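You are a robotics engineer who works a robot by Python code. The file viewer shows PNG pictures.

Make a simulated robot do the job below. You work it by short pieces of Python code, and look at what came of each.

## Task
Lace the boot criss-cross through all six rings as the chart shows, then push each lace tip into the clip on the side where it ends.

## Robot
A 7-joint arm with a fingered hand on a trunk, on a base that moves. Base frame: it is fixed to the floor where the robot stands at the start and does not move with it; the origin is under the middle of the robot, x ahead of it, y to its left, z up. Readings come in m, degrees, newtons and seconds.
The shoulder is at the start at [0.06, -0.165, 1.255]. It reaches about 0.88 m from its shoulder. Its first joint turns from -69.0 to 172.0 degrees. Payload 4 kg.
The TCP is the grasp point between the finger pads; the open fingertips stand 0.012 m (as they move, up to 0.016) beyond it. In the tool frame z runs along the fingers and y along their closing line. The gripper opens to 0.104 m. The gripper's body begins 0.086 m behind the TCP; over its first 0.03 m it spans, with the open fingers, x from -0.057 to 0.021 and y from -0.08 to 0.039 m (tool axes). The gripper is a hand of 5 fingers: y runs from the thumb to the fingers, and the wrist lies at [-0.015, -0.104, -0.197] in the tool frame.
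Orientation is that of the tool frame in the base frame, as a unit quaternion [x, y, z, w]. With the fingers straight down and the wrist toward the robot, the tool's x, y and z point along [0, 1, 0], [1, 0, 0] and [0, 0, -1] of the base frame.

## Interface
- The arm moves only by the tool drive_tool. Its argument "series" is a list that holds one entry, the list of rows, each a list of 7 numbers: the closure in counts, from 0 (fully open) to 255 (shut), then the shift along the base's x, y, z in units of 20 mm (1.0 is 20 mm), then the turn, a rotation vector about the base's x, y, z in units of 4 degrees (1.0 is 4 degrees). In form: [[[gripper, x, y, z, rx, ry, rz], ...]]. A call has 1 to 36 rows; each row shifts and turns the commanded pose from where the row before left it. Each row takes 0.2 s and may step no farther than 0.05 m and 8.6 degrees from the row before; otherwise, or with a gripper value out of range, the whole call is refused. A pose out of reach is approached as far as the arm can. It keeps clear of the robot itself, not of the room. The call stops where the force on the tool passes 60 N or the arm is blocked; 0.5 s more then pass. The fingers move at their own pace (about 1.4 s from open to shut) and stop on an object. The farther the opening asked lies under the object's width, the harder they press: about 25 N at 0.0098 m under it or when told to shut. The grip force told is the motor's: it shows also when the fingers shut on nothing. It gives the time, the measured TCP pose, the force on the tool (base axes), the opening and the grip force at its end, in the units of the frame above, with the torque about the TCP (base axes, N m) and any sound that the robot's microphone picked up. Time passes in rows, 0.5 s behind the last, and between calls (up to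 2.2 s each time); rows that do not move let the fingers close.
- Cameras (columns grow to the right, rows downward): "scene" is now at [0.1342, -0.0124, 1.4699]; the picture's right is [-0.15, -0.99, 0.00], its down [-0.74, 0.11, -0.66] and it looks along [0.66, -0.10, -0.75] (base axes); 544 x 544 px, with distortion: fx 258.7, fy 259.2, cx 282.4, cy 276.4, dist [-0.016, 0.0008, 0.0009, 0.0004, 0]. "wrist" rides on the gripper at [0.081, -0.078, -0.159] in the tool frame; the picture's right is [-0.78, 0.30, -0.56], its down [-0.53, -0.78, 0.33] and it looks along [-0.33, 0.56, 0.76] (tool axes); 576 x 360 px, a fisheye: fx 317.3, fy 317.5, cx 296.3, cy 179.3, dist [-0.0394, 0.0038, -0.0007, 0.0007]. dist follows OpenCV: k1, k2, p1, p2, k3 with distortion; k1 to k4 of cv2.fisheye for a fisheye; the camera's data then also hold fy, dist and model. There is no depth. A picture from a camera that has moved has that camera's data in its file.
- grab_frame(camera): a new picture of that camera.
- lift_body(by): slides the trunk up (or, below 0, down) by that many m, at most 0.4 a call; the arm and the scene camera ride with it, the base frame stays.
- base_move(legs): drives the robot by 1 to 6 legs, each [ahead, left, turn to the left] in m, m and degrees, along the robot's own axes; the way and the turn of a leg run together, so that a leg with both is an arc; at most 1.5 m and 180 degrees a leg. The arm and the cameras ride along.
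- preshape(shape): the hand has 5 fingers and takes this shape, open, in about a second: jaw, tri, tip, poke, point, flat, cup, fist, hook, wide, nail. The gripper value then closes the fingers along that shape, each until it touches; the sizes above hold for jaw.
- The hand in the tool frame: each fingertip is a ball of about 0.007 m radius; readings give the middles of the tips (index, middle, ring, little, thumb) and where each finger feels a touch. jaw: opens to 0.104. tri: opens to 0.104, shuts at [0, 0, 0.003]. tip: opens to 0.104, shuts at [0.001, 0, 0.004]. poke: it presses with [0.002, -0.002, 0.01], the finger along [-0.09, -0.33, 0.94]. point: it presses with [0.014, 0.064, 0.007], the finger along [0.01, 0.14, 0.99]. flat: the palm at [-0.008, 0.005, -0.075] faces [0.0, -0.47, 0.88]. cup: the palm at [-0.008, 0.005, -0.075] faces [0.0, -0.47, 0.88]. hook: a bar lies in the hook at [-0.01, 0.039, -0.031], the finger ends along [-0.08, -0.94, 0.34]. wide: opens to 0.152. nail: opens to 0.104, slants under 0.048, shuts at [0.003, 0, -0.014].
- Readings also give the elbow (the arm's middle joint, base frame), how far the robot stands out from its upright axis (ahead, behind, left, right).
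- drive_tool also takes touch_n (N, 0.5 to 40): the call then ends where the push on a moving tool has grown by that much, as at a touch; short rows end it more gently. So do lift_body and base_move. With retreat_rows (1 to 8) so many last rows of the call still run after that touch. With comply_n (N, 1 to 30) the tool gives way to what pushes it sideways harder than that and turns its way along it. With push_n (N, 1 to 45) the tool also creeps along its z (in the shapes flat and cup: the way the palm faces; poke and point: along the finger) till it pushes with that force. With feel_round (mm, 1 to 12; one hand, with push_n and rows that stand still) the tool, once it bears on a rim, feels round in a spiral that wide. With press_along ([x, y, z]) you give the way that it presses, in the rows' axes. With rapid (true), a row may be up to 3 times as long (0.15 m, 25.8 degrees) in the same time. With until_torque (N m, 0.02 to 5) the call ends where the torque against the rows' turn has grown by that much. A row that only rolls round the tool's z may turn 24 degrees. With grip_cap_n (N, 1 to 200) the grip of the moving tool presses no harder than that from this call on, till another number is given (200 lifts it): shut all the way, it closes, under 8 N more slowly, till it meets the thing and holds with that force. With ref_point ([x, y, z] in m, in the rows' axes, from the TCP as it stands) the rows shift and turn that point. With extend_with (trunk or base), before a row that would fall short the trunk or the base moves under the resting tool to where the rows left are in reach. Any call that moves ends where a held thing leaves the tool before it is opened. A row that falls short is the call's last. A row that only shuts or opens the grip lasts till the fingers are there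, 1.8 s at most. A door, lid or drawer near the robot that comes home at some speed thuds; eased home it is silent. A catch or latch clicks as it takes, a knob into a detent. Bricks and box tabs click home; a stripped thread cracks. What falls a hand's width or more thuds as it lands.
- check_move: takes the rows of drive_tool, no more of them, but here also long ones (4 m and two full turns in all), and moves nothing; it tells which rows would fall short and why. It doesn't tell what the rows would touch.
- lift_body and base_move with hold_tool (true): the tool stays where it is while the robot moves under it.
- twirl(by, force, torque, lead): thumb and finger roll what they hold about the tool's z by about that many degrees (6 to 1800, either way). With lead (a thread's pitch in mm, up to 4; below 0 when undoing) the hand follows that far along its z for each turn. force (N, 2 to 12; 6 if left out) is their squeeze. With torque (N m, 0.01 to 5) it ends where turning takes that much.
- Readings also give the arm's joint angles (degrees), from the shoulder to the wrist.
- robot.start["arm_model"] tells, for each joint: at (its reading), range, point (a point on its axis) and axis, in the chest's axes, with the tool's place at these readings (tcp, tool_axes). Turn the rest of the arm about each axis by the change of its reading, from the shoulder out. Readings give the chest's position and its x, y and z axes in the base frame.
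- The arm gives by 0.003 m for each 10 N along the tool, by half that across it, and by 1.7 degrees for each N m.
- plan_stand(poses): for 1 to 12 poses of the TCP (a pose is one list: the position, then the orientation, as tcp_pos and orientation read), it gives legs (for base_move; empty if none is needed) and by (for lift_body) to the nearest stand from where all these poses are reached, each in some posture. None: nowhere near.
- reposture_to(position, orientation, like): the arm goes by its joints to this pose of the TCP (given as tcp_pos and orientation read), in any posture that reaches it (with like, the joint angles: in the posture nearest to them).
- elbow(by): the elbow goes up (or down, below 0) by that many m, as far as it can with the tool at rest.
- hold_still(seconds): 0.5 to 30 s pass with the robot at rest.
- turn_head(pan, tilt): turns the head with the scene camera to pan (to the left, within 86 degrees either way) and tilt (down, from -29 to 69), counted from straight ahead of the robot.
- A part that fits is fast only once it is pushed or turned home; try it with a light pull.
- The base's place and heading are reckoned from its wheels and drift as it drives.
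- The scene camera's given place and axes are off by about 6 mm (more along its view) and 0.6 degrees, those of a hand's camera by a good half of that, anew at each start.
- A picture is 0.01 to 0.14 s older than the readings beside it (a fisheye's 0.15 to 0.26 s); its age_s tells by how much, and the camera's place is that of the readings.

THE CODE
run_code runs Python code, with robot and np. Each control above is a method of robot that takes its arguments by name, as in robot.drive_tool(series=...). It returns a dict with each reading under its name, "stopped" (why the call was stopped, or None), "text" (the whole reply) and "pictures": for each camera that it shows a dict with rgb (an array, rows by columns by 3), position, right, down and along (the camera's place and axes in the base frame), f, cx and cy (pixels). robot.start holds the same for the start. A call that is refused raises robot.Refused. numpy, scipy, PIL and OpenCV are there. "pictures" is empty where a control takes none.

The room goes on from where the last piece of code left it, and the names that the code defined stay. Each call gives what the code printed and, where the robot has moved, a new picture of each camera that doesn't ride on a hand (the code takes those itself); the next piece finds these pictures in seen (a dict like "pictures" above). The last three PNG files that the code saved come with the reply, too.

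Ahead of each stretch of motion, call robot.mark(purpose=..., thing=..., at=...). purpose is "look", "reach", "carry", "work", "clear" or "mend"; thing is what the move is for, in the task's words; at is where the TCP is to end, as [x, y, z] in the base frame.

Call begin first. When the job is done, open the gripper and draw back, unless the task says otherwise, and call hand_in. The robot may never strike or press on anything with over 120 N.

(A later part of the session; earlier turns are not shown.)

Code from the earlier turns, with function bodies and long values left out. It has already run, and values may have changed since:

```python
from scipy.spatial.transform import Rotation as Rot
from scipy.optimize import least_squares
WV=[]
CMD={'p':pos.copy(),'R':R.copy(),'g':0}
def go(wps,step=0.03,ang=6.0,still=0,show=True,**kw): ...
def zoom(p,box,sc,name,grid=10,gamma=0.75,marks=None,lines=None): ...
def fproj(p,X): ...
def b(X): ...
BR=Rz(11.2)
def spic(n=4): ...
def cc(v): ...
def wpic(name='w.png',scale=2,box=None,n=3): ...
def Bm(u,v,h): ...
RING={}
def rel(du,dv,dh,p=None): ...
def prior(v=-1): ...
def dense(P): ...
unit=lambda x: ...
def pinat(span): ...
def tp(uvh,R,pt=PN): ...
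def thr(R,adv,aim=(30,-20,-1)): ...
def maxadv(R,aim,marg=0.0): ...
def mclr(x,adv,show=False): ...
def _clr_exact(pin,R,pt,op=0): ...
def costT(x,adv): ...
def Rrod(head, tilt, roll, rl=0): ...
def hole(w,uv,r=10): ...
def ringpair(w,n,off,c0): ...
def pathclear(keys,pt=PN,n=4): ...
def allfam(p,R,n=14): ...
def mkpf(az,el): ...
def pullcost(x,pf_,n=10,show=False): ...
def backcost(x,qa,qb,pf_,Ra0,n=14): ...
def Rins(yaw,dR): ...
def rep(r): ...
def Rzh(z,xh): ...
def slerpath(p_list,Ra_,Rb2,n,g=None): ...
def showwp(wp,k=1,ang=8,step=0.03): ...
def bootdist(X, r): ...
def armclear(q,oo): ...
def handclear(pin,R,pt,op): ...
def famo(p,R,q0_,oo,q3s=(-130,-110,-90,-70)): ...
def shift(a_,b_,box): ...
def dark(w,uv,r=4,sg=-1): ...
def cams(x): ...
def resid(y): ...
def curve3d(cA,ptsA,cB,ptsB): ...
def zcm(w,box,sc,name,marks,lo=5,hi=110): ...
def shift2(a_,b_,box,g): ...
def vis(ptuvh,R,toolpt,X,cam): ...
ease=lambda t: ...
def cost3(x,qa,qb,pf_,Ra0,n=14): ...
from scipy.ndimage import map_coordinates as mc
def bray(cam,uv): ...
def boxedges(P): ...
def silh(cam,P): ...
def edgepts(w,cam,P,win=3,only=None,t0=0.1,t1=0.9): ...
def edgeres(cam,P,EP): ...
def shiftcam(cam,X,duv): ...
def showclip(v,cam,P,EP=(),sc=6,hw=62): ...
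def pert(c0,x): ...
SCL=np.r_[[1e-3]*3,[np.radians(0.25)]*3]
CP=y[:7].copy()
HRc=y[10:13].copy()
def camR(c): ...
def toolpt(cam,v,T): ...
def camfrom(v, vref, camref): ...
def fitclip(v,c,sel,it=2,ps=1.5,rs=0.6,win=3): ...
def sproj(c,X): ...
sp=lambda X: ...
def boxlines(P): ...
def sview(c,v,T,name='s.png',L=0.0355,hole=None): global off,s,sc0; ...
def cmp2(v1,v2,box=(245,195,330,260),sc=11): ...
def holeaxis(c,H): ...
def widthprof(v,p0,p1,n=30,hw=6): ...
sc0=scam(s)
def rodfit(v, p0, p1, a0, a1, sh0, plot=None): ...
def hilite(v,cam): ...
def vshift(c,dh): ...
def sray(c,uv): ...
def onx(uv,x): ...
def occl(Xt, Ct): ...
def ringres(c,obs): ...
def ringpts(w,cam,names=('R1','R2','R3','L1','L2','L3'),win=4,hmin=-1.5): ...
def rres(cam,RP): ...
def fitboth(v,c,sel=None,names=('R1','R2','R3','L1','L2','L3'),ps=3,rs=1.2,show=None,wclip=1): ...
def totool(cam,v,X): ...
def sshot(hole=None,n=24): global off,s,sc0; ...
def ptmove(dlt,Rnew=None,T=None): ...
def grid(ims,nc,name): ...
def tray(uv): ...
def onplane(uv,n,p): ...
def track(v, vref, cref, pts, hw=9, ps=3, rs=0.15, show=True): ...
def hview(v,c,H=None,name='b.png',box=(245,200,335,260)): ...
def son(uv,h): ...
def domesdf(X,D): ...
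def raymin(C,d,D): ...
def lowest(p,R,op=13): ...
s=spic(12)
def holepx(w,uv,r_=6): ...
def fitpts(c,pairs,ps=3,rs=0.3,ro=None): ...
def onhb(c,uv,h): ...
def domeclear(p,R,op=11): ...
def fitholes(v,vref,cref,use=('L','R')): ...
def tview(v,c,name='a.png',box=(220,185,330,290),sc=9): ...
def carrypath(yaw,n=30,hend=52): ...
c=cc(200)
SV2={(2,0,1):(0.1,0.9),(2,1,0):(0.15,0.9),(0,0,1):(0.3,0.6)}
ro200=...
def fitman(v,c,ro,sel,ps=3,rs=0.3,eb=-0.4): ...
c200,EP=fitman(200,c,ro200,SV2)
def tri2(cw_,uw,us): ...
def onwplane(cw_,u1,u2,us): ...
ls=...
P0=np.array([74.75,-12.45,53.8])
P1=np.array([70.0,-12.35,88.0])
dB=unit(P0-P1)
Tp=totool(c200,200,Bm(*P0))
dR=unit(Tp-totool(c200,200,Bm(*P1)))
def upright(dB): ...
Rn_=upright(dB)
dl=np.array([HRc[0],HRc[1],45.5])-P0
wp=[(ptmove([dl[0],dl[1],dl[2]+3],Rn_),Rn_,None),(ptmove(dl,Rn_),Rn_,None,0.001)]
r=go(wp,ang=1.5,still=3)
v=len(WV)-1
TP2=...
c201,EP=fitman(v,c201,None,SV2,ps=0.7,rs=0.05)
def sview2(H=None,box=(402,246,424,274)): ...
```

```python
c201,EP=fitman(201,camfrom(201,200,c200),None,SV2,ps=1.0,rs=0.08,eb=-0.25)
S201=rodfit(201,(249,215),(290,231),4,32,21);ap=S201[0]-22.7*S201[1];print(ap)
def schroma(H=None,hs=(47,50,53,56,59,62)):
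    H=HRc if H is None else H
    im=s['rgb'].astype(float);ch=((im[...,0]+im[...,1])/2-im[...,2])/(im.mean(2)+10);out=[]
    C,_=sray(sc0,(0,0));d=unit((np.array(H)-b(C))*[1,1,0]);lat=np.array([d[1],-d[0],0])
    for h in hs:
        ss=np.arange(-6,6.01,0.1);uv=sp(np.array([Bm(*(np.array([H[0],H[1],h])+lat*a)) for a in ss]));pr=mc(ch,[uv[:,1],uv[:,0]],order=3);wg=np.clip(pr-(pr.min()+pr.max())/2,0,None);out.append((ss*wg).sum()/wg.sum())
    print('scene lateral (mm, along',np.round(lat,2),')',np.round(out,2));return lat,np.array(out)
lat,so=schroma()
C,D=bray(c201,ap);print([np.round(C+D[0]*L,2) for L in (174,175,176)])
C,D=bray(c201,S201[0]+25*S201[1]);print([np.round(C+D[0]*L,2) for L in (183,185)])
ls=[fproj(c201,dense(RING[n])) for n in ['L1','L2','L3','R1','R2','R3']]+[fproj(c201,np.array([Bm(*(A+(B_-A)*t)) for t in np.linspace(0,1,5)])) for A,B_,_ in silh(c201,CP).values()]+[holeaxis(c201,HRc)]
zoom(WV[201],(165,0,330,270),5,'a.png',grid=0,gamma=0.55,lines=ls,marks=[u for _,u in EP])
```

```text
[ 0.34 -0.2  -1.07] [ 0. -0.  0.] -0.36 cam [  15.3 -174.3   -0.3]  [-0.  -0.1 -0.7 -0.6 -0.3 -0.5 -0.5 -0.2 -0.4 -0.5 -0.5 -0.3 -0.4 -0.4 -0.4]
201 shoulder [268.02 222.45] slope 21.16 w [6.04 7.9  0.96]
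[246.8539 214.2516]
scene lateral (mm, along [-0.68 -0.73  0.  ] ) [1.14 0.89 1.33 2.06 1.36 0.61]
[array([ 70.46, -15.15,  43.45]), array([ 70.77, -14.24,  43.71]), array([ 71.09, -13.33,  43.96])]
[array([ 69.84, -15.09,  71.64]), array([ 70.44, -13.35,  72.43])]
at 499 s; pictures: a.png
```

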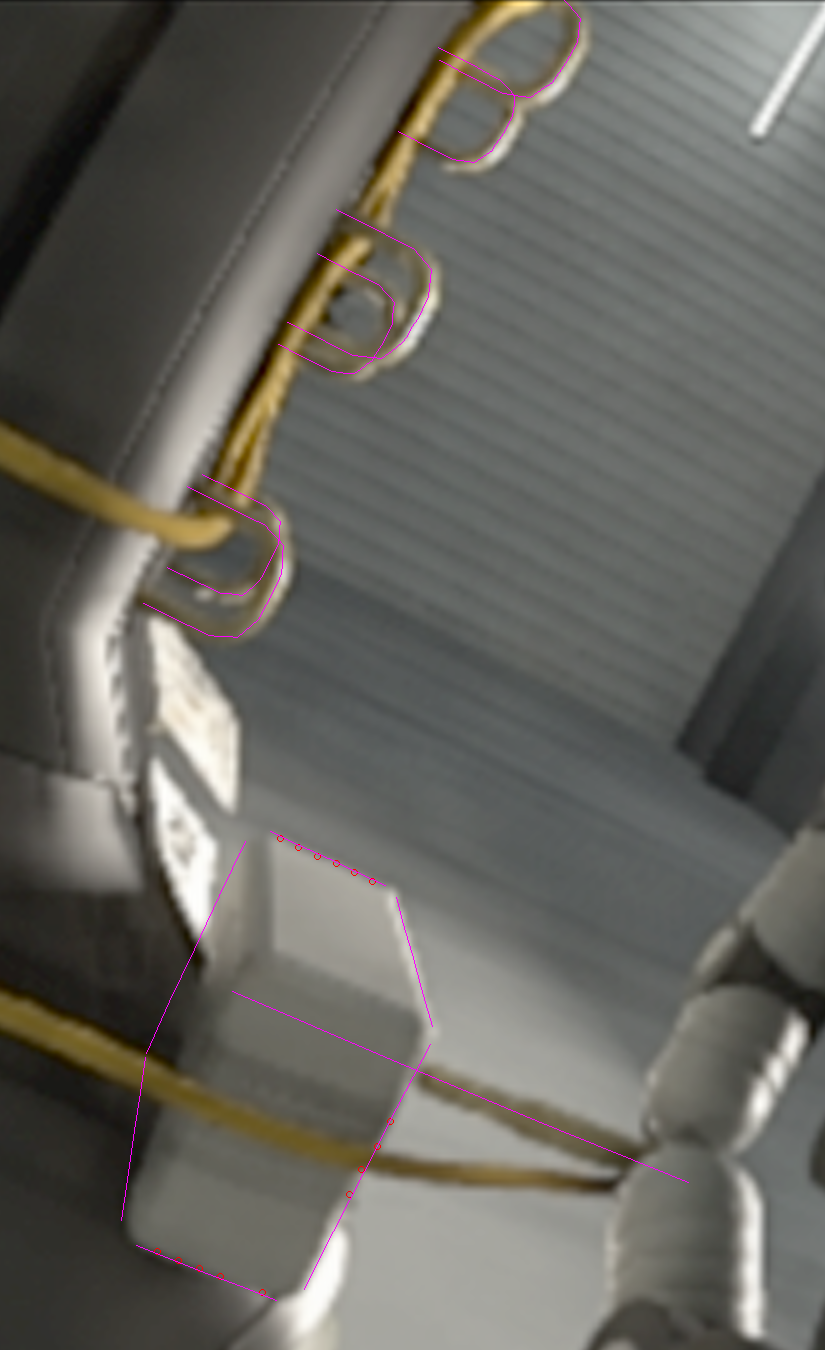

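```python
s=spic(48);sshot(n=48)
def schroma(H=None,hs=(45,46.5,48,50,52,54,57,60)):
    H=HRc if H is None else H
    im=s['rgb'].astype(float);p_=im[261:264,400:405].mean((0,1));k=(p_[0]+p_[1])/2/p_[2];ch=(im[...,0]+im[...,1])/2-k*im[...,2];out=[];pk=[]
    C,_=sray(sc0,(0,0));d=unit((np.array(H)-b(C))*[1,1,0]);lat=np.array([d[1],-d[0],0])
    for h in hs:
        ss=np.arange(-6,6.01,0.1);uv=sp(np.array([Bm(*(np.array([H[0],H[1],h])+lat*a)) for a in ss]));pr=mc(ch,[uv[:,1],uv[:,0]],order=3);wg=np.clip(pr-pr.max()/2,0,None);out.append((ss*wg).sum()/wg.sum());pk.append(pr.max())
    print('scene lateral (mm, along',np.round(lat,2),')',np.round(out,2),np.round(pk));return lat,np.array(out),ch
lat,so,ch=schroma()
print(holepx(s,sp(Bm(*HRc))[0],2),sp(Bm(*HRc))[0])
zoom({'rgb':np.repeat(np.clip(ch*6+40,0,255)[...,None],3,2).astype(np.uint8)},(402,246,424,274),30,'s.png',grid=0,gamma=1,lines=[sp(np.array([Bm(*HRc),Bm(HRc[0],HRc[1],85)]))])
```

```text
off [-0.3915 -0.402 ]
scene lateral (mm, along [-0.68 -0.73  0.  ] ) [0.15 0.46 0.49 0.42 0.47 0.63 0.75 0.2 ] [18. 18. 20. 22. 23. 22. 23. 24.]
[409.8353 265.8291] [408.5114 266.2996]
at 499 s; pictures: s.png
```

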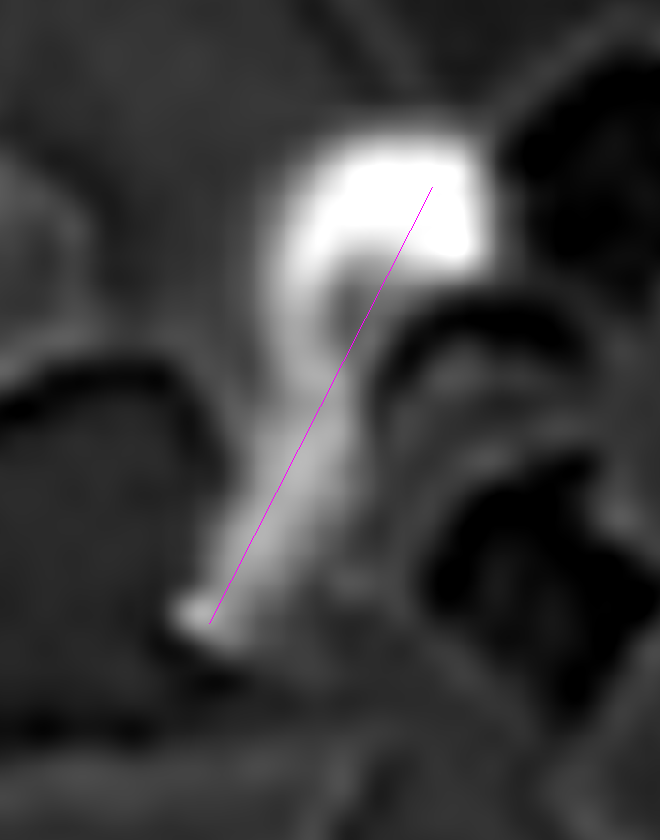

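```python
tgt=rel(-0.2,0.8,-5)
robot.mark(purpose='work',thing='push right lace tip into the clip',at=tgt.tolist())
r=go([(rel(-0.2,0.8,-0.7),None,None),(tgt,None,None)],step=0.0009,still=4,touch_n=3);rep(r)
w=wpic(None,n=12);v=len(WV)-1
c202,EP=fitman(v,camfrom(v,201,c201),None,SV2,ps=1.0,rs=0.08,eb=-0.3)
S202=rodfit(v,(256,217.7),(290,231),3,26,14);ap=S202[0]-22.7*S202[1]
C,D=bray(c202,ap);print(np.round(C+D[0]*174.7,2))
hview(v,c202,box=(225,185,325,255))
sshot(n=32);schroma();sview2()
```

```text
t 501.1 stop None p [0.8023, -0.0451, 1.0579] F [-0.1, 0.5, 0.7] w 0.0008 g 2.8 q [101.4, 80.2, -126.9, 77.4, 8.4, 90.0, -16.1] elb [0.4972, -0.2775, 1.2091]
  err mm [-0.6  2.9  1.3] deg [ 0.05 -0.75  0.11]
    mean force: [-0.04, -0.21, 0.9]
    moment: [-0.01, 0.03, 0.0]
    width: 0.0008
    grasp_force: 2.8
    fingertips: [[0.0041, 0.007, -0.014], [-0.0085, -0.0037, -0.0535], [-0.0241, -0.006, -0.0612], [-0.0371, -0.0072, -0.0657], [0.0021, -0.0091, -0.0151]]
    touch: [[-0.0001, 0.0011, -0.0074], -, -, -, [0.0006, -0.0033, -0.0077]]
WV 202 given-cmd [0.1 4.9 1.4]
[-0.28  0.16  0.79] [-0.01 -0.01 -0.  ] -0.19 cam [  14.8 -173.3   -4.5]  [-0.1 -0.2  0.2 -1.6 -0.1 -0.2 -0.3 -0.2 -0.1 -0.2 -0.6 -0.4 -0.5  1.7  1.8]
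202 shoulder [268.21 222.79] slope 21.48 w [6.13 7.85 0.96]
[ 70.24 -13.61  39.58]
off [-0.376  -0.4883]
scene lateral (mm, along [-0.68 -0.73  0.  ] ) [ 0.5   0.72  1.28  1.21  0.9   0.99  0.41 -0.44] [22. 21. 22. 23. 23. 23. 24. 17.]
at 501 s; pictures: scene, b.png, s.png
```

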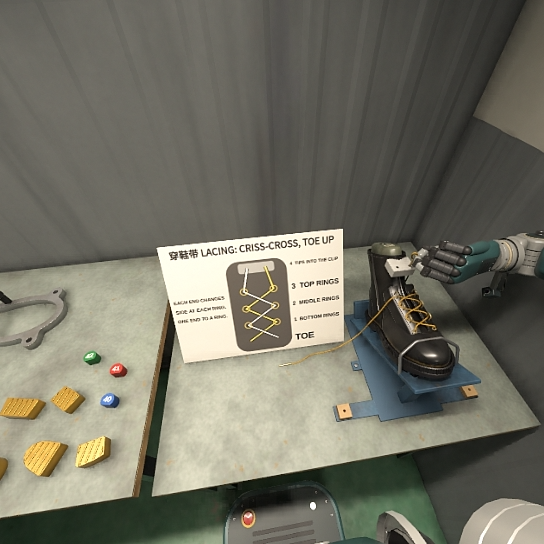

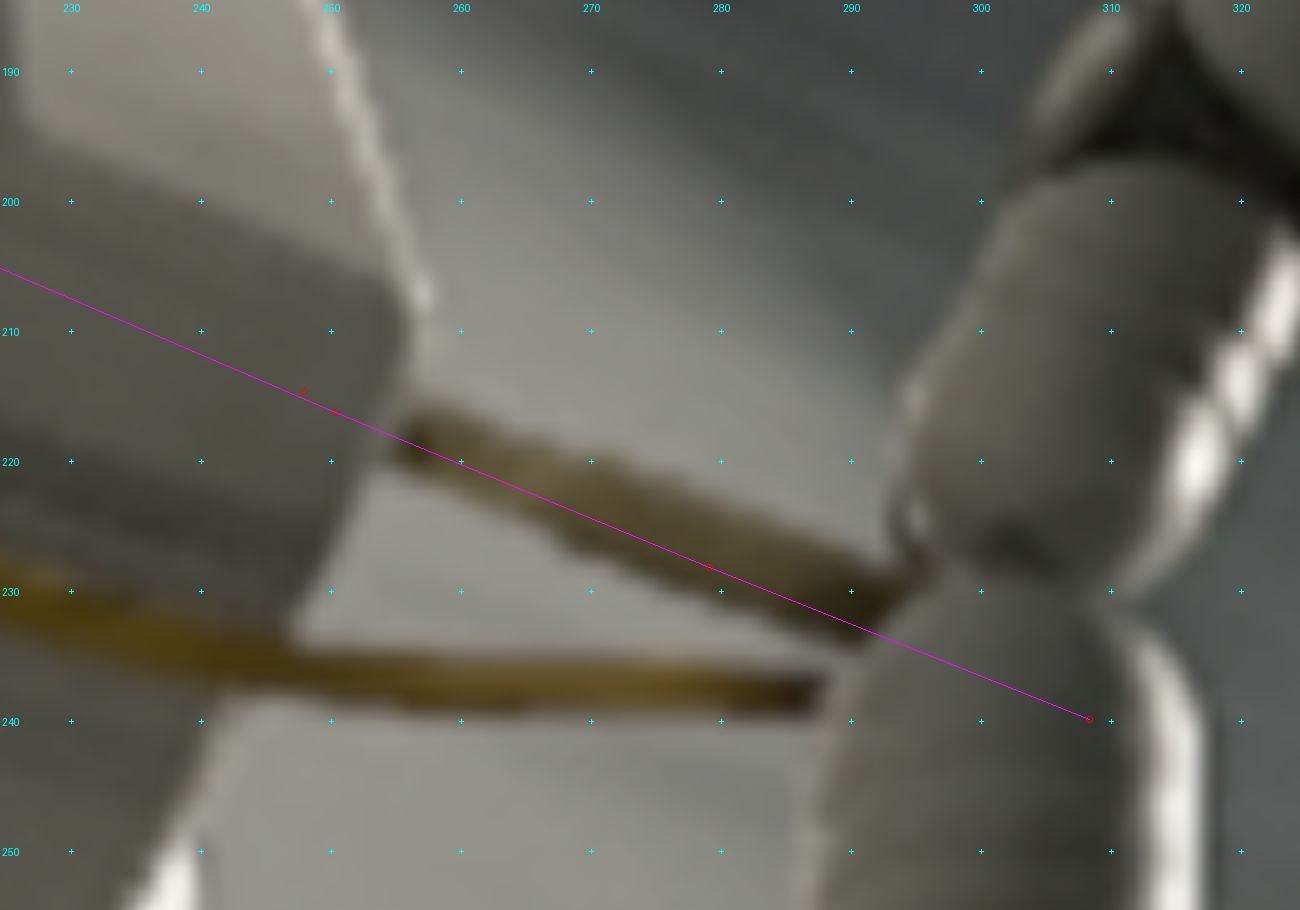

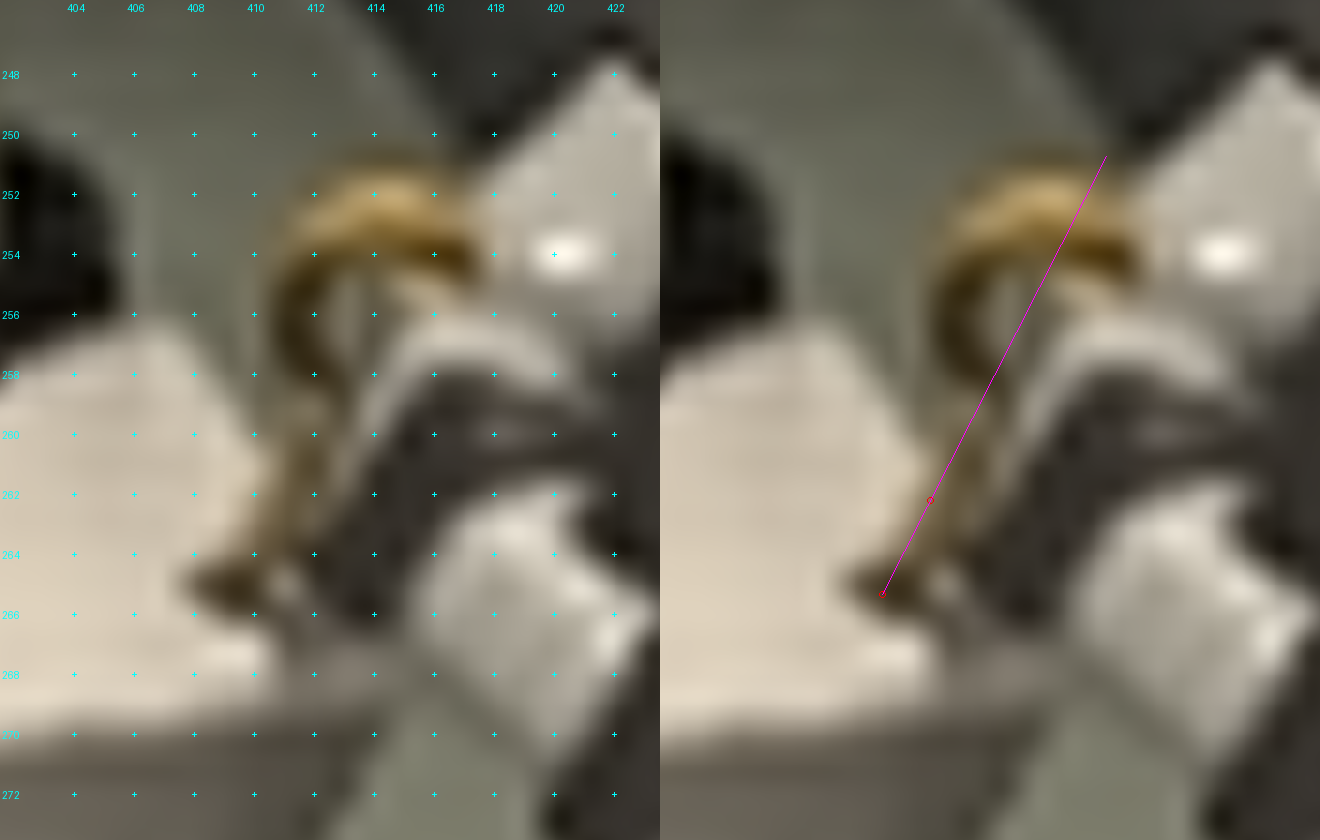

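```python
tgt=rel(0.35,0.7,-2.5)
r=go([(rel(0.35,0.7,-0.3),None,None),(tgt,None,None)],step=0.0007,still=4,touch_n=3);rep(r)
w=wpic(None,n=12);v=len(WV)-1
c203,EP=fitman(v,camfrom(v,202,c202),None,SV2,ps=1.0,rs=0.08,eb=-0.3)
S203=rodfit(v,(260,219.3),(290,231),2,24,11);ap=S203[0]-22.7*S203[1]
C,D=bray(c203,ap);print(np.round(C+D[0]*175,2))
hview(v,c203,box=(225,185,325,255))
sshot(n=32);schroma();sview2()
```

```text
t 503.3 stop None p [0.8022, -0.0453, 1.0555] F [0.4, -0.1, -0.3] w 0.0008 g 2.7 q [100.9, 79.9, -126.9, 77.1, 8.6, 90.1, -16.6] elb [0.4972, -0.2774, 1.2082]
  err mm [-0.9  2.   1.4] deg [ 0.05 -0.75  0.11]
    mean force: [0.06, 0.12, 0.23]
    moment: [0.03, -0.03, 0.04]
    width: 0.0008
    grasp_force: 2.7
    fingertips: [[0.0041, 0.007, -0.014], [-0.0085, -0.0037, -0.0535], [-0.0241, -0.006, -0.0612], [-0.0371, -0.0072, -0.0657], [0.0021, -0.0091, -0.0151]]
    touch: [[-0.0015, 0.0002, -0.0078], -, -, -, [-0.0022, -0.0034, -0.0076]]
WV 203 given-cmd [1.8 3.8 1.7]
[ 0.63 -0.53 -0.65] [ 0. -0.  0.] -0.61 cam [  15.8 -173.2   -7.6]  [-0.4 -0.6 -0.3 -1.4 -0.5 -0.7 -0.8 -0.6 -0.5 -0.7 -0.5 -0.5 -0.7 -0.6 -0.9]
203 shoulder [271.47 223.59] slope 22.62 w [5.93 7.68 0.98]
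[ 70.64 -13.43  38.27]
off [-0.4101 -0.4785]
scene lateral (mm, along [-0.68 -0.73  0.  ] ) [ 1.01  1.27  1.28  0.88  0.63  0.69  0.05 -0.83] [22. 20. 19. 21. 22. 21. 20. 15.]
at 503 s; pictures: scene, b.png, s.png
```

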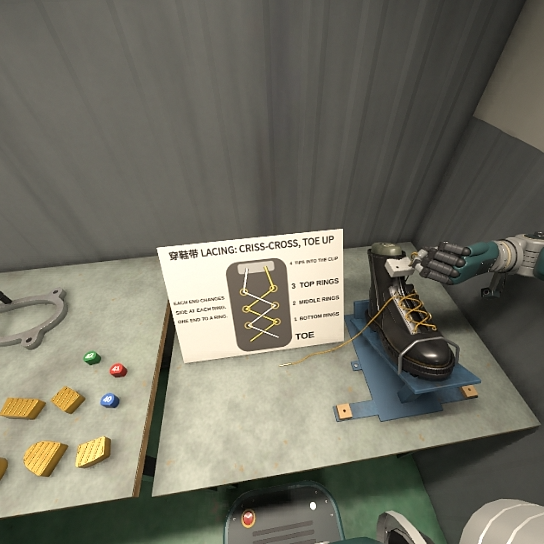

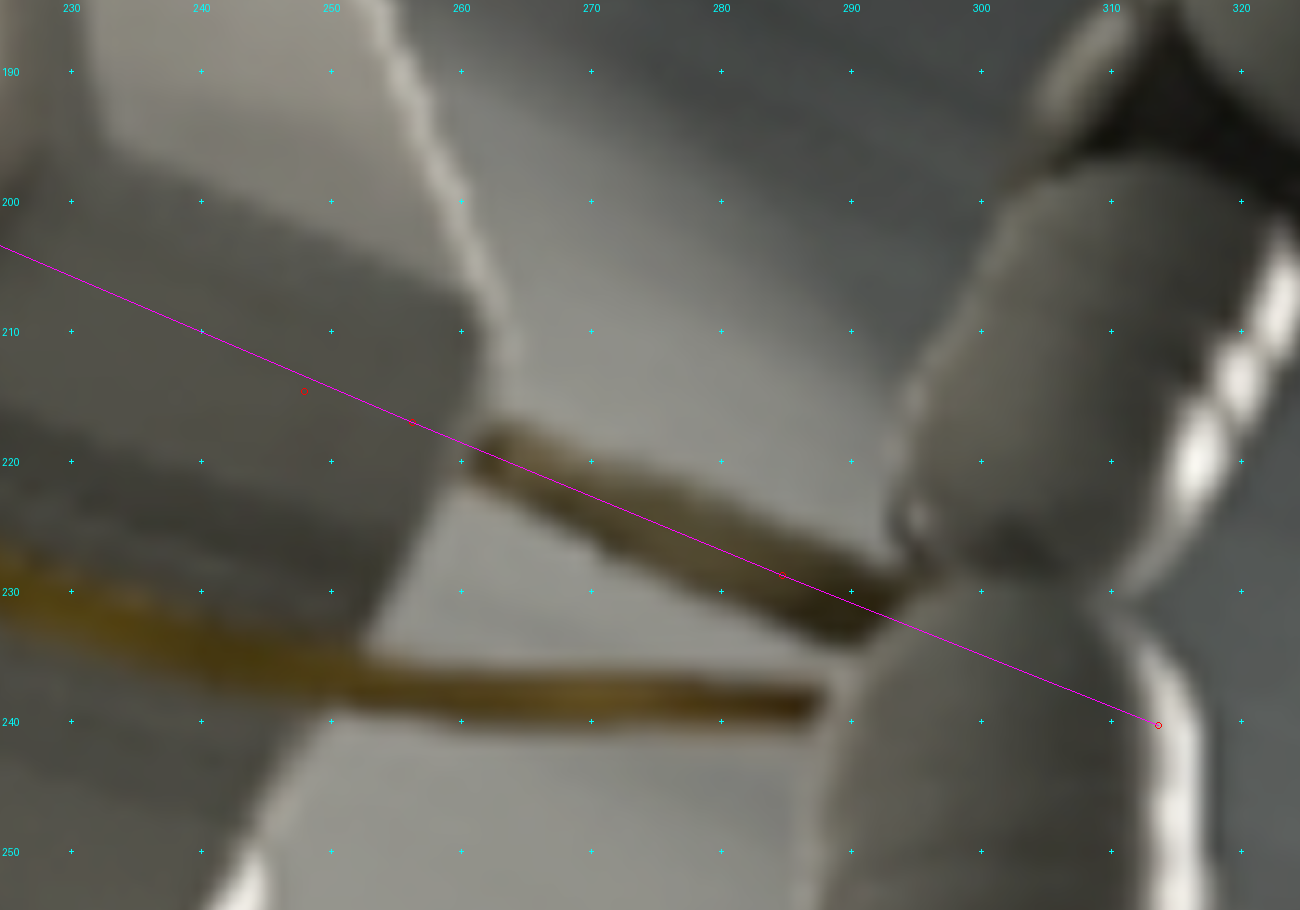

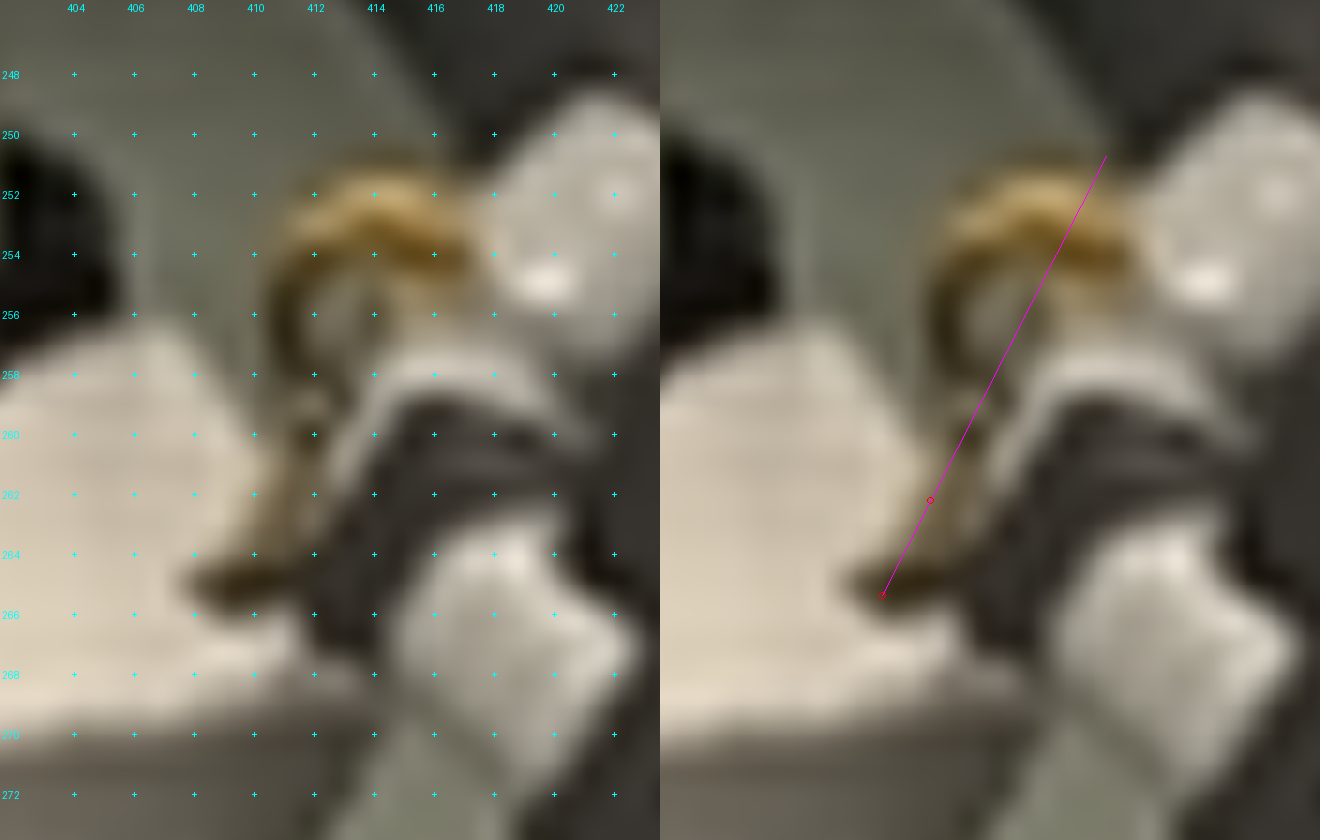

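```python
tgt=rel(-0.1,0.1,-4)
r=go([(tgt,None,None)],step=0.0008,still=4,touch_n=3);rep(r)
w=wpic(None,n=12);v=len(WV)-1
c204,EP=fitman(v,camfrom(v,203,c203),None,SV2,ps=1.0,rs=0.08,eb=-0.3)
S204=rodfit(v,(267,222),(290,231),1.5,18,5);ap=S204[0]-22.7*S204[1]
C,D=bray(c204,ap);print(np.round(C+D[0]*175,2))
hview(v,c204,box=(235,190,335,260))
sshot(n=16);sview2()
```

```text
t 505.5 stop None p [0.8023, -0.044, 1.0504] F [0.3, 0.6, -1.5] w 0.0009 g 3.2 q [100.2, 79.6, -127.0, 77.0, 8.8, 90.0, -17.4] elb [0.5007, -0.2734, 1.209]
  err mm [-0.7  3.2  0.3] deg [ 0.05 -0.75  0.11]
    mean force: [-0.19, -0.12, 0.21]
    moment: [-0.01, 0.01, 0.03]
    width: 0.0009
    grasp_force: 3.2
    fingertips: [[0.0041, 0.007, -0.014], [-0.0085, -0.0037, -0.0535], [-0.0241, -0.006, -0.0612], [-0.0371, -0.0072, -0.0657], [0.0045, -0.0087, -0.0148]]
    touch: [[0.0003, 0.0009, -0.0079], -, -, -, [0.0027, -0.0043, -0.0082]]
WV 204 given-cmd [ 1.3  4.1 -0.1]
[-0.22  0.24 -0.73] [0. 0. 0.] -0.29 cam [  15.5 -172.8  -12.3]  [-0.3 -0.3  0.3 -0.6 -0.1 -0.3 -0.4 -0.3 -0.2 -0.4 -0.2 -0.2 -0.3 -0.4 -0.3]
204 shoulder [279.46 227.19] slope 22.44 w [5.86 8.04 0.99]
[ 70.05 -14.4   38.18]
off [-0.3694 -0.4679]
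at 506 s; pictures: scene, b.png, s.png
```

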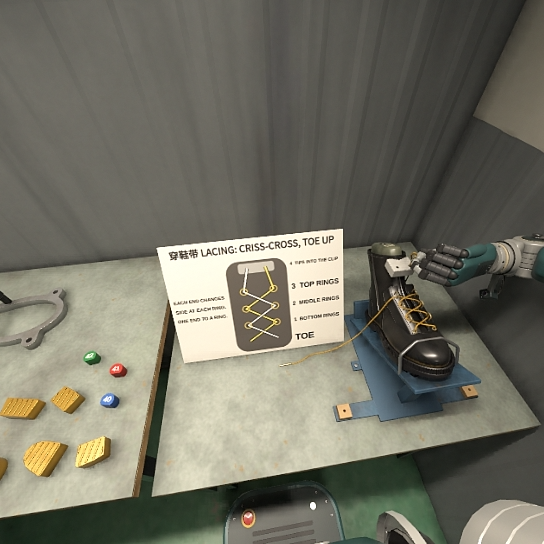

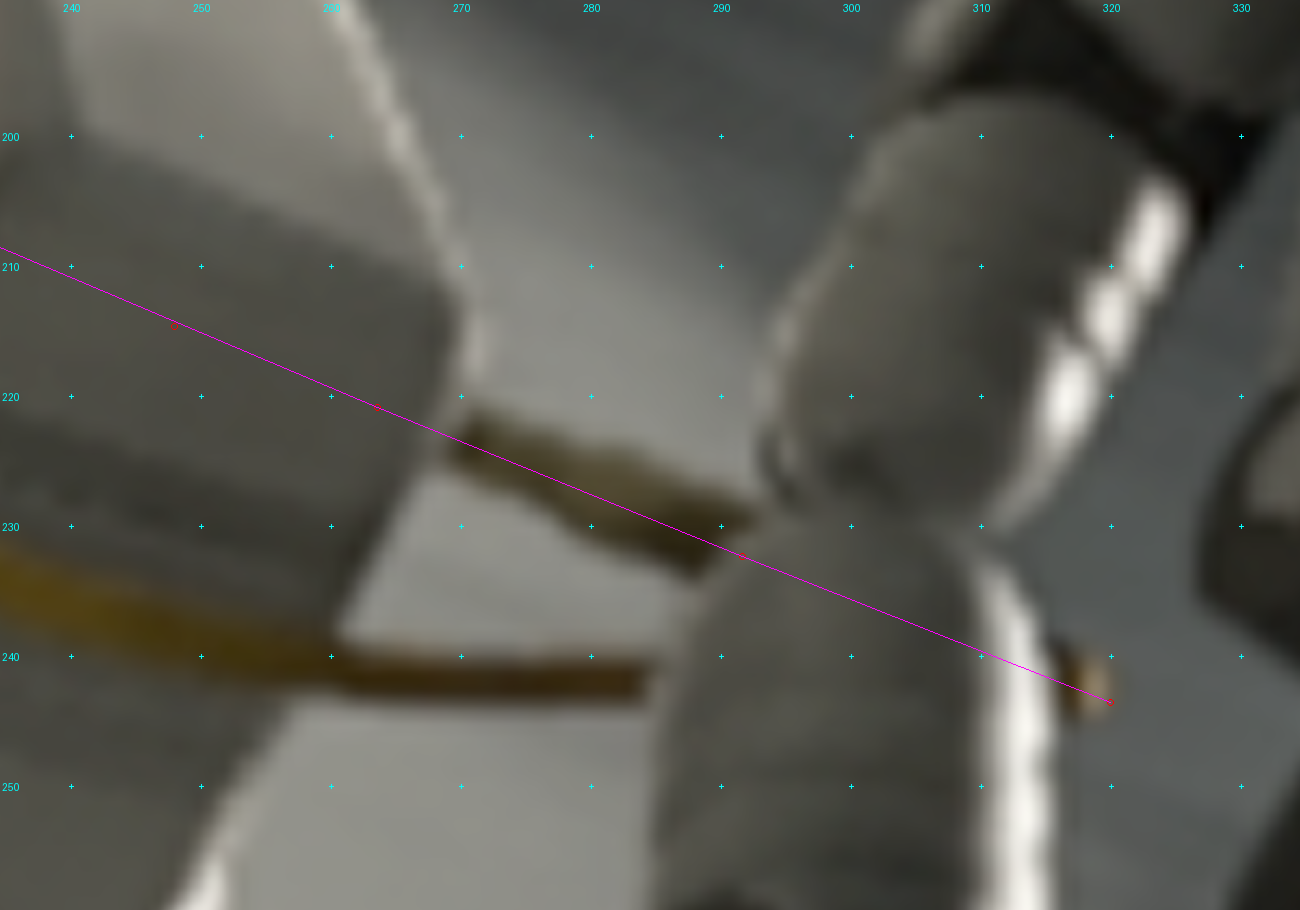

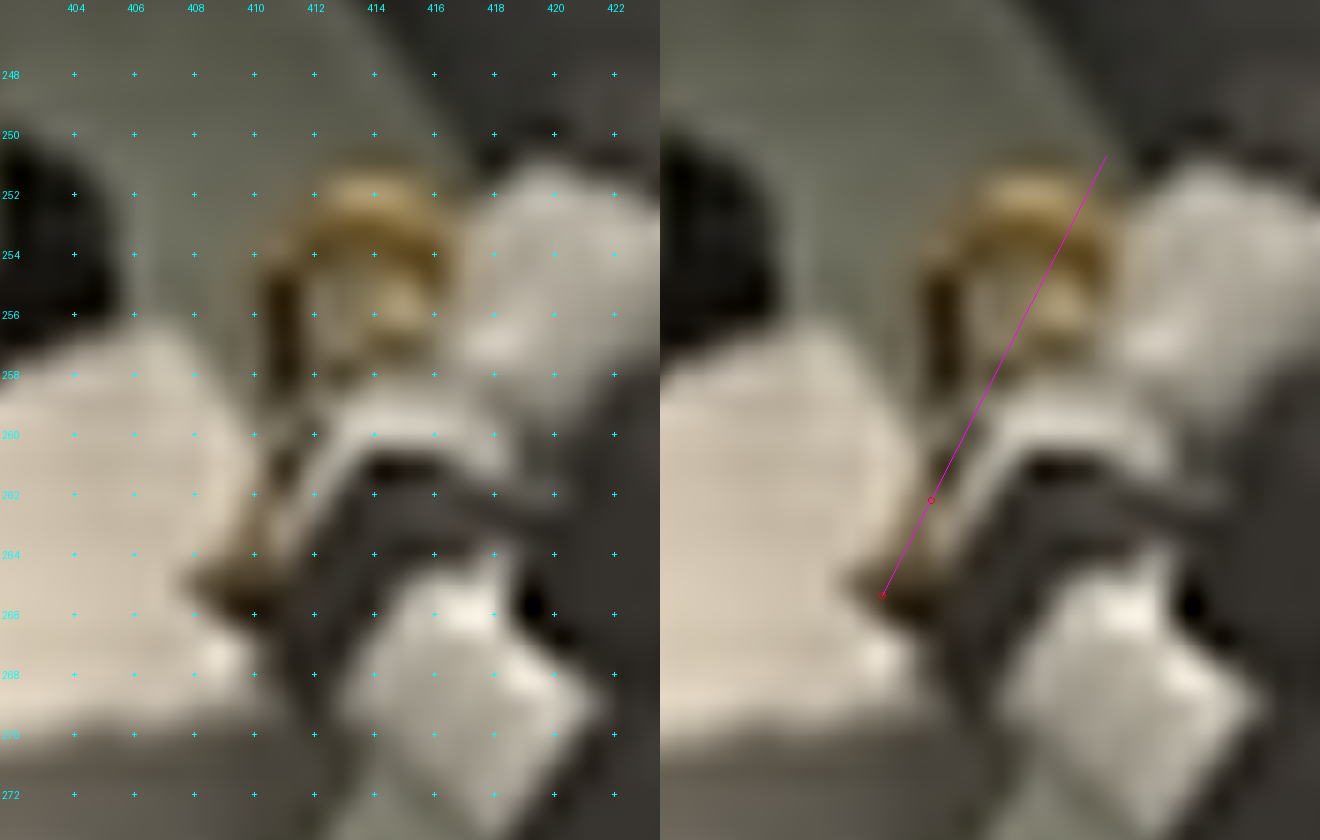

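```python
zh=unit((BR.T@CMD['R'])[:,2]*[1,1,0]);yh=np.array([-zh[1],zh[0],0]);print(zh,yh,(BR.T@CMD['R']).round(2))
tgt=rel(*(zh*3+[0,0,-0.5]))
robot.mark(purpose='work',thing='seat right lace tip in the clip hole',at=tgt.tolist())
r=go([(tgt,None,None)],step=0.0007,still=6,touch_n=3);rep(r)
w=wpic(None,n=12);v=len(WV)-1
c205,EP=fitman(v,camfrom(v,204,c204),None,SV2,ps=1.0,rs=0.08,eb=-0.3)
S205=rodfit(v,(271,223.7),(290,231),1.5,18,9);ap=S205[0]-22.7*S205[1]
C,D=bray(c205,ap);print(np.round(C+D[0]*173,2))
hview(v,c205,box=(235,190,335,260))
sshot(n=16);sview2()
```

```text
[ 0.6656  0.7463 -0.    ] [-0.7463  0.6656  0.    ] [[-0.16 -0.73  0.66]
 [ 0.02  0.67  0.74]
 [-0.99  0.13 -0.09]]
t 507.9 stop None p [0.804, -0.0432, 1.052] F [0.6, -0.4, -0.1] w 0.0008 g 3.1 q [100.1, 79.5, -126.9, 77.0, 8.9, 89.8, -17.4] elb [0.5049, -0.2752, 1.2104]
  err mm [-0.5  1.4  2.4] deg [ 0.05 -0.75  0.11]
    mean force: [0.03, -0.26, -0.23]
    moment: [0.01, 0.0, -0.01]
    width: 0.0008
    grasp_force: 3.1
    fingertips: [[0.0041, 0.007, -0.014], [-0.0085, -0.0037, -0.0535], [-0.0241, -0.006, -0.0612], [-0.0371, -0.0072, -0.0657], [0.0031, -0.0087, -0.0146]]
    touch: [[-0.001, 0.0016, -0.0085], -, -, -, [0.0029, -0.0023, -0.0078]]
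WV 205 given-cmd [1.4 3.  0.7]
[-0.55 -0.36  0.82] [0. 0. 0.] -0.6 cam [  17. -171.  -12.]  [-0.6 -0.7 -0.2 -0.9 -0.5 -0.7 -0.8 -0.4 -0.6 -0.7 -0.5 -0.5 -0.5 -0.7 -1. ]
205 shoulder [280.45 226.86] slope 24.15 w [5.88 7.67 0.94]
[ 70.13 -14.21  38.34]
off [-0.405 -0.479]
at 508 s; pictures: scene, b.png, s.png
```

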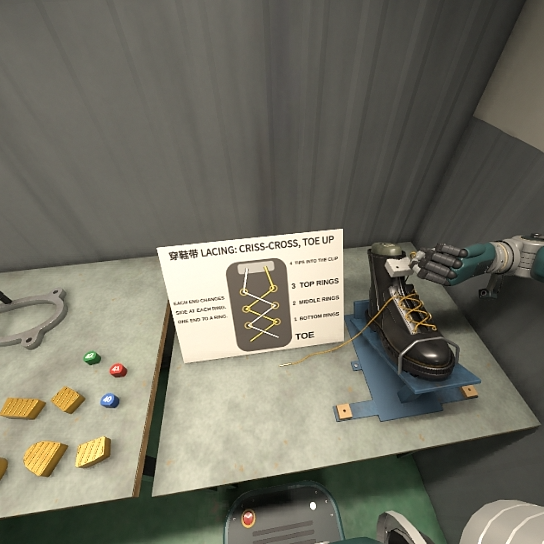

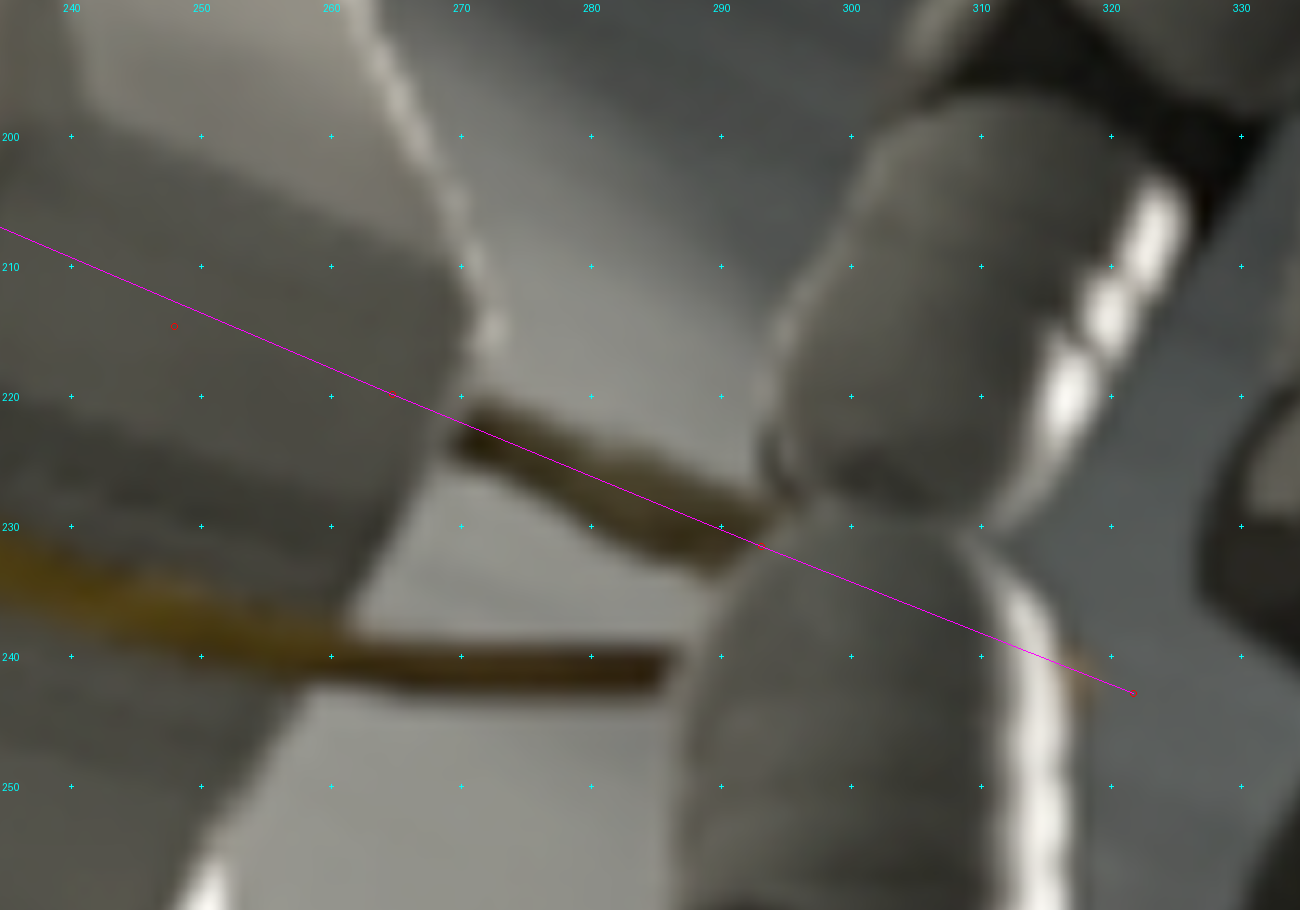

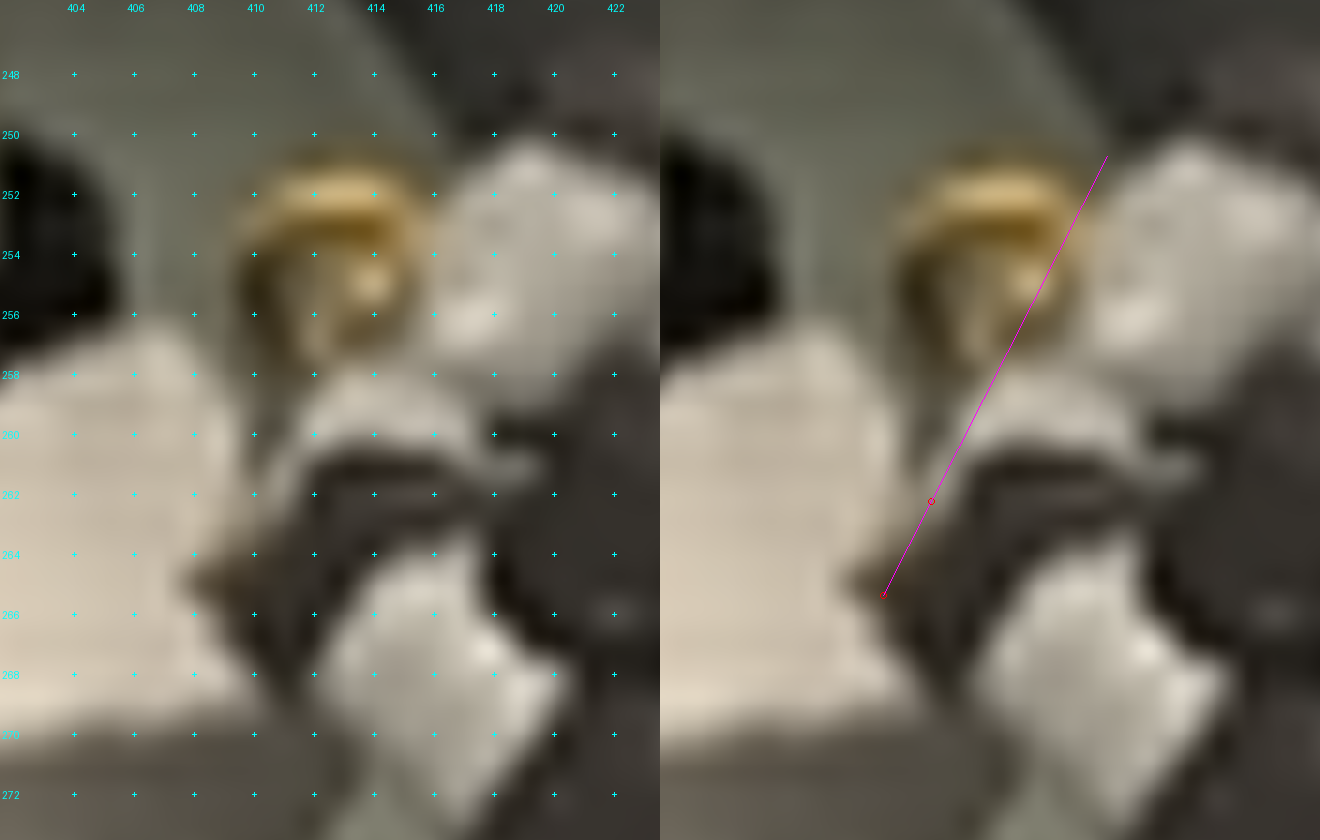

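```python
t1=rel(*(zh*-2.6+[0,0,0]));t2=rel(0,0,-2.0,t1)
robot.mark(purpose='work',thing='push right lace tip into the clip',at=t2.tolist())
r=go([(t1,None,None),(t2,None,None)],step=0.0006,still=3,touch_n=4,grip_cap_n=5);rep(r)
def inscheck(vref,cref,p0=(272,224),box=(245,195,335,260),L=175):
    global w
    w=wpic(None,n=12);v=len(WV)-1
    c_,EP=fitman(v,camfrom(v,vref,cref),None,SV2,ps=1.0,rs=0.08,eb=-0.3)
    S=rodfit(v,p0,(290,231),1.5,np.hypot(290-p0[0],231-p0[1])-1.5,8);ap=S[0]-22.7*S[1];C,D=bray(c_,ap);print('point',np.round(C+D[0]*L,2))
    cmp2(vref,v,box);return c_,S
c206,S206=inscheck(205,c205,(274,224.5))
```

```text
t 510.5 stop None p [0.8019, -0.0443, 1.0475] F [-0.1, 0.4, 1.3] w 0.0 g 5.3 q [99.7, 79.4, -126.9, 76.7, 9.0, 90.1, -17.8] elb [0.5038, -0.2746, 1.2088]
  err mm [-1.3  2.5 -0.1] deg [ 0.05 -0.75  0.11]
    mean force: [0.48, 0.06, 1.77]
    moment: [0.01, 0.0, 0.0]
    width: 0.0
    grasp_force: 5.3
    fingertips: [[0.0041, 0.0066, -0.0148], [-0.0073, -0.0035, -0.0575], [-0.025, -0.0049, -0.0632], [-0.0364, -0.0063, -0.0682], [0.0024, -0.0087, -0.0144]]
    touch: [[-0.0001, 0.0011, -0.0074], -, -, -, [-0.0014, -0.0037, -0.0075]]
WV 206 given-cmd [1.2 4.7 0.4]
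[ 0.29 -0.05 -0.78] [0. 0. 0.] -0.35 cam [  15.5 -172.9  -14.8]  [-0.4 -0.4  1.4 -0.8 -0.3 -0.4 -0.2 -0.3 -0.4 -0.4 -0.1 -0.1 -0.6 -0.5 -0.6]
206 shoulder [280.9  228.38] slope 22.82 w [5.82 7.51 1.01]
point [ 70.18 -14.85  36.66]
at 511 s; pictures: scene, b.png
```

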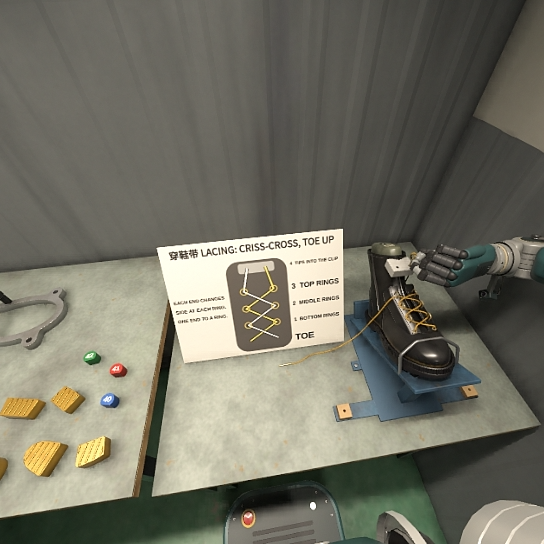

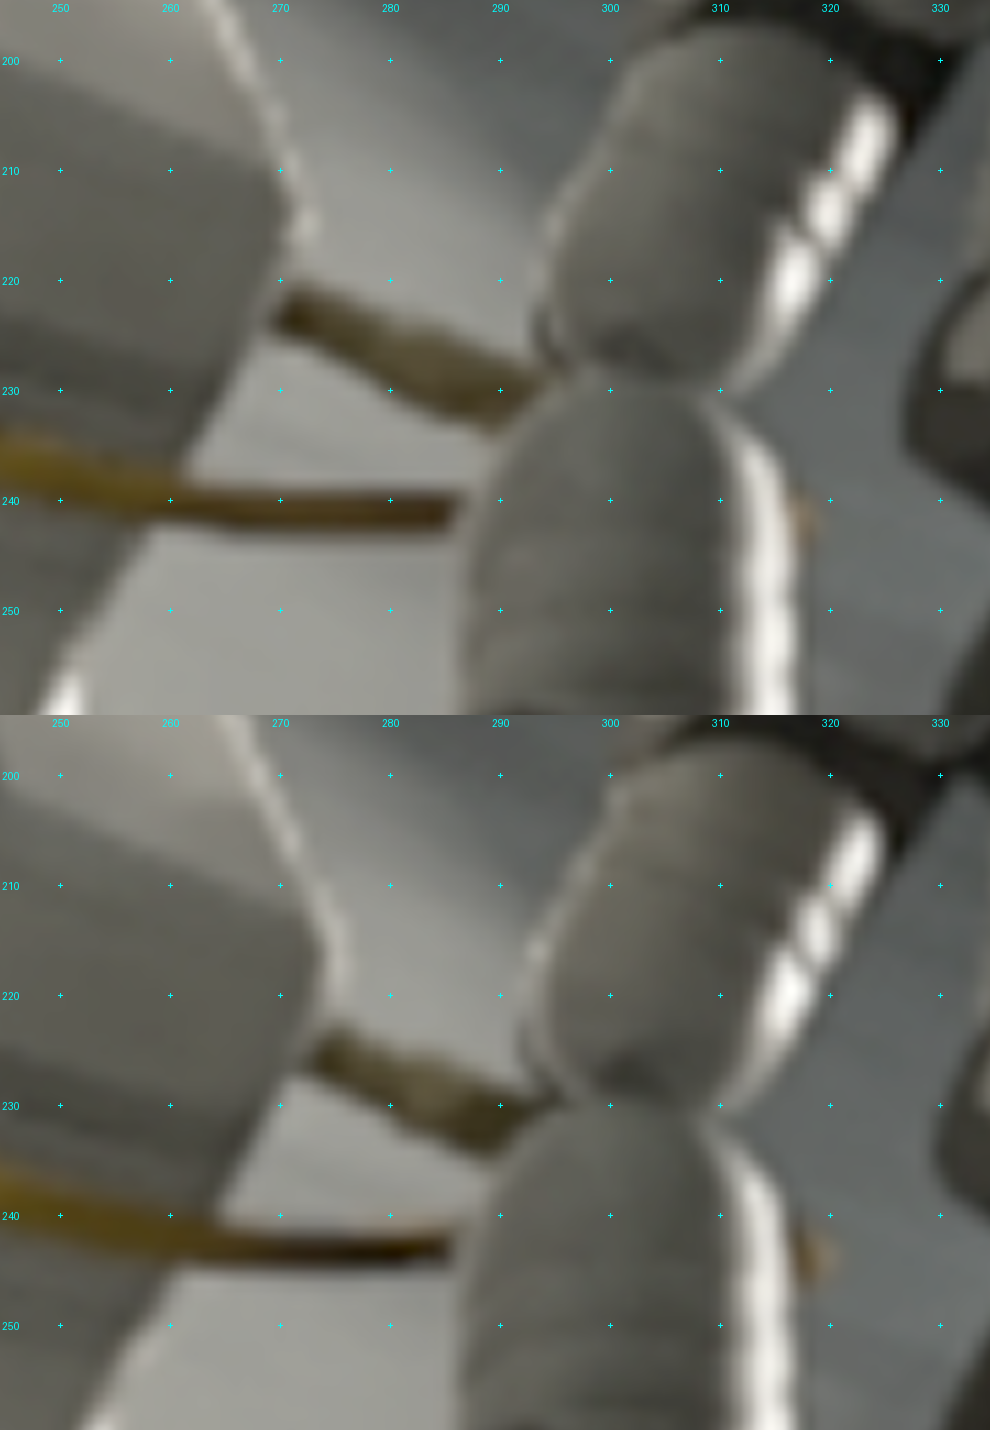

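```python
r=go([(rel(0,0,-3),None,None)],step=0.0008,still=3,touch_n=4);rep(r)
c207,S207=inscheck(206,c206,(278,226.5))
```

```text
t 512.3 stop None p [0.8016, -0.0433, 1.046] F [-0.3, 0.4, 0.0] w 0.0 g 4.8 q [99.2, 79.2, -127.0, 76.6, 9.2, 90.0, -18.3] elb [0.5022, -0.2762, 1.2061]
  err mm [-1.6  3.5  1.4] deg [ 0.05 -0.75  0.11]
    mean force: [-0.65, -0.96, -0.16]
    moment: [0.0, 0.02, 0.01]
    width: 0.0
    grasp_force: 4.8
    fingertips: [[0.0041, 0.006, -0.014], [-0.0073, -0.0035, -0.0575], [-0.0255, -0.0047, -0.0637], [-0.0363, -0.0059, -0.0683], [0.0026, -0.0063, -0.0147]]
WV 207 given-cmd [1.2 5.4 0.7]
[-0.03 -0.01 -0.2 ] [0. 0. 0.] -0.35 cam [  15.5 -172.9  -18. ]  [-0.2 -0.4  0.2 -1.2 -0.4 -0.5 -0.2 -0.4 -0.5 -0.2  0.1 -0.  -0.6 -0.6 -0.6]
207 shoulder [283.18 228.65] slope 21.17 w [5.81 7.53 1.  ]
point [ 70.04 -15.21  34.63]
at 512 s; pictures: scene, b.png
```

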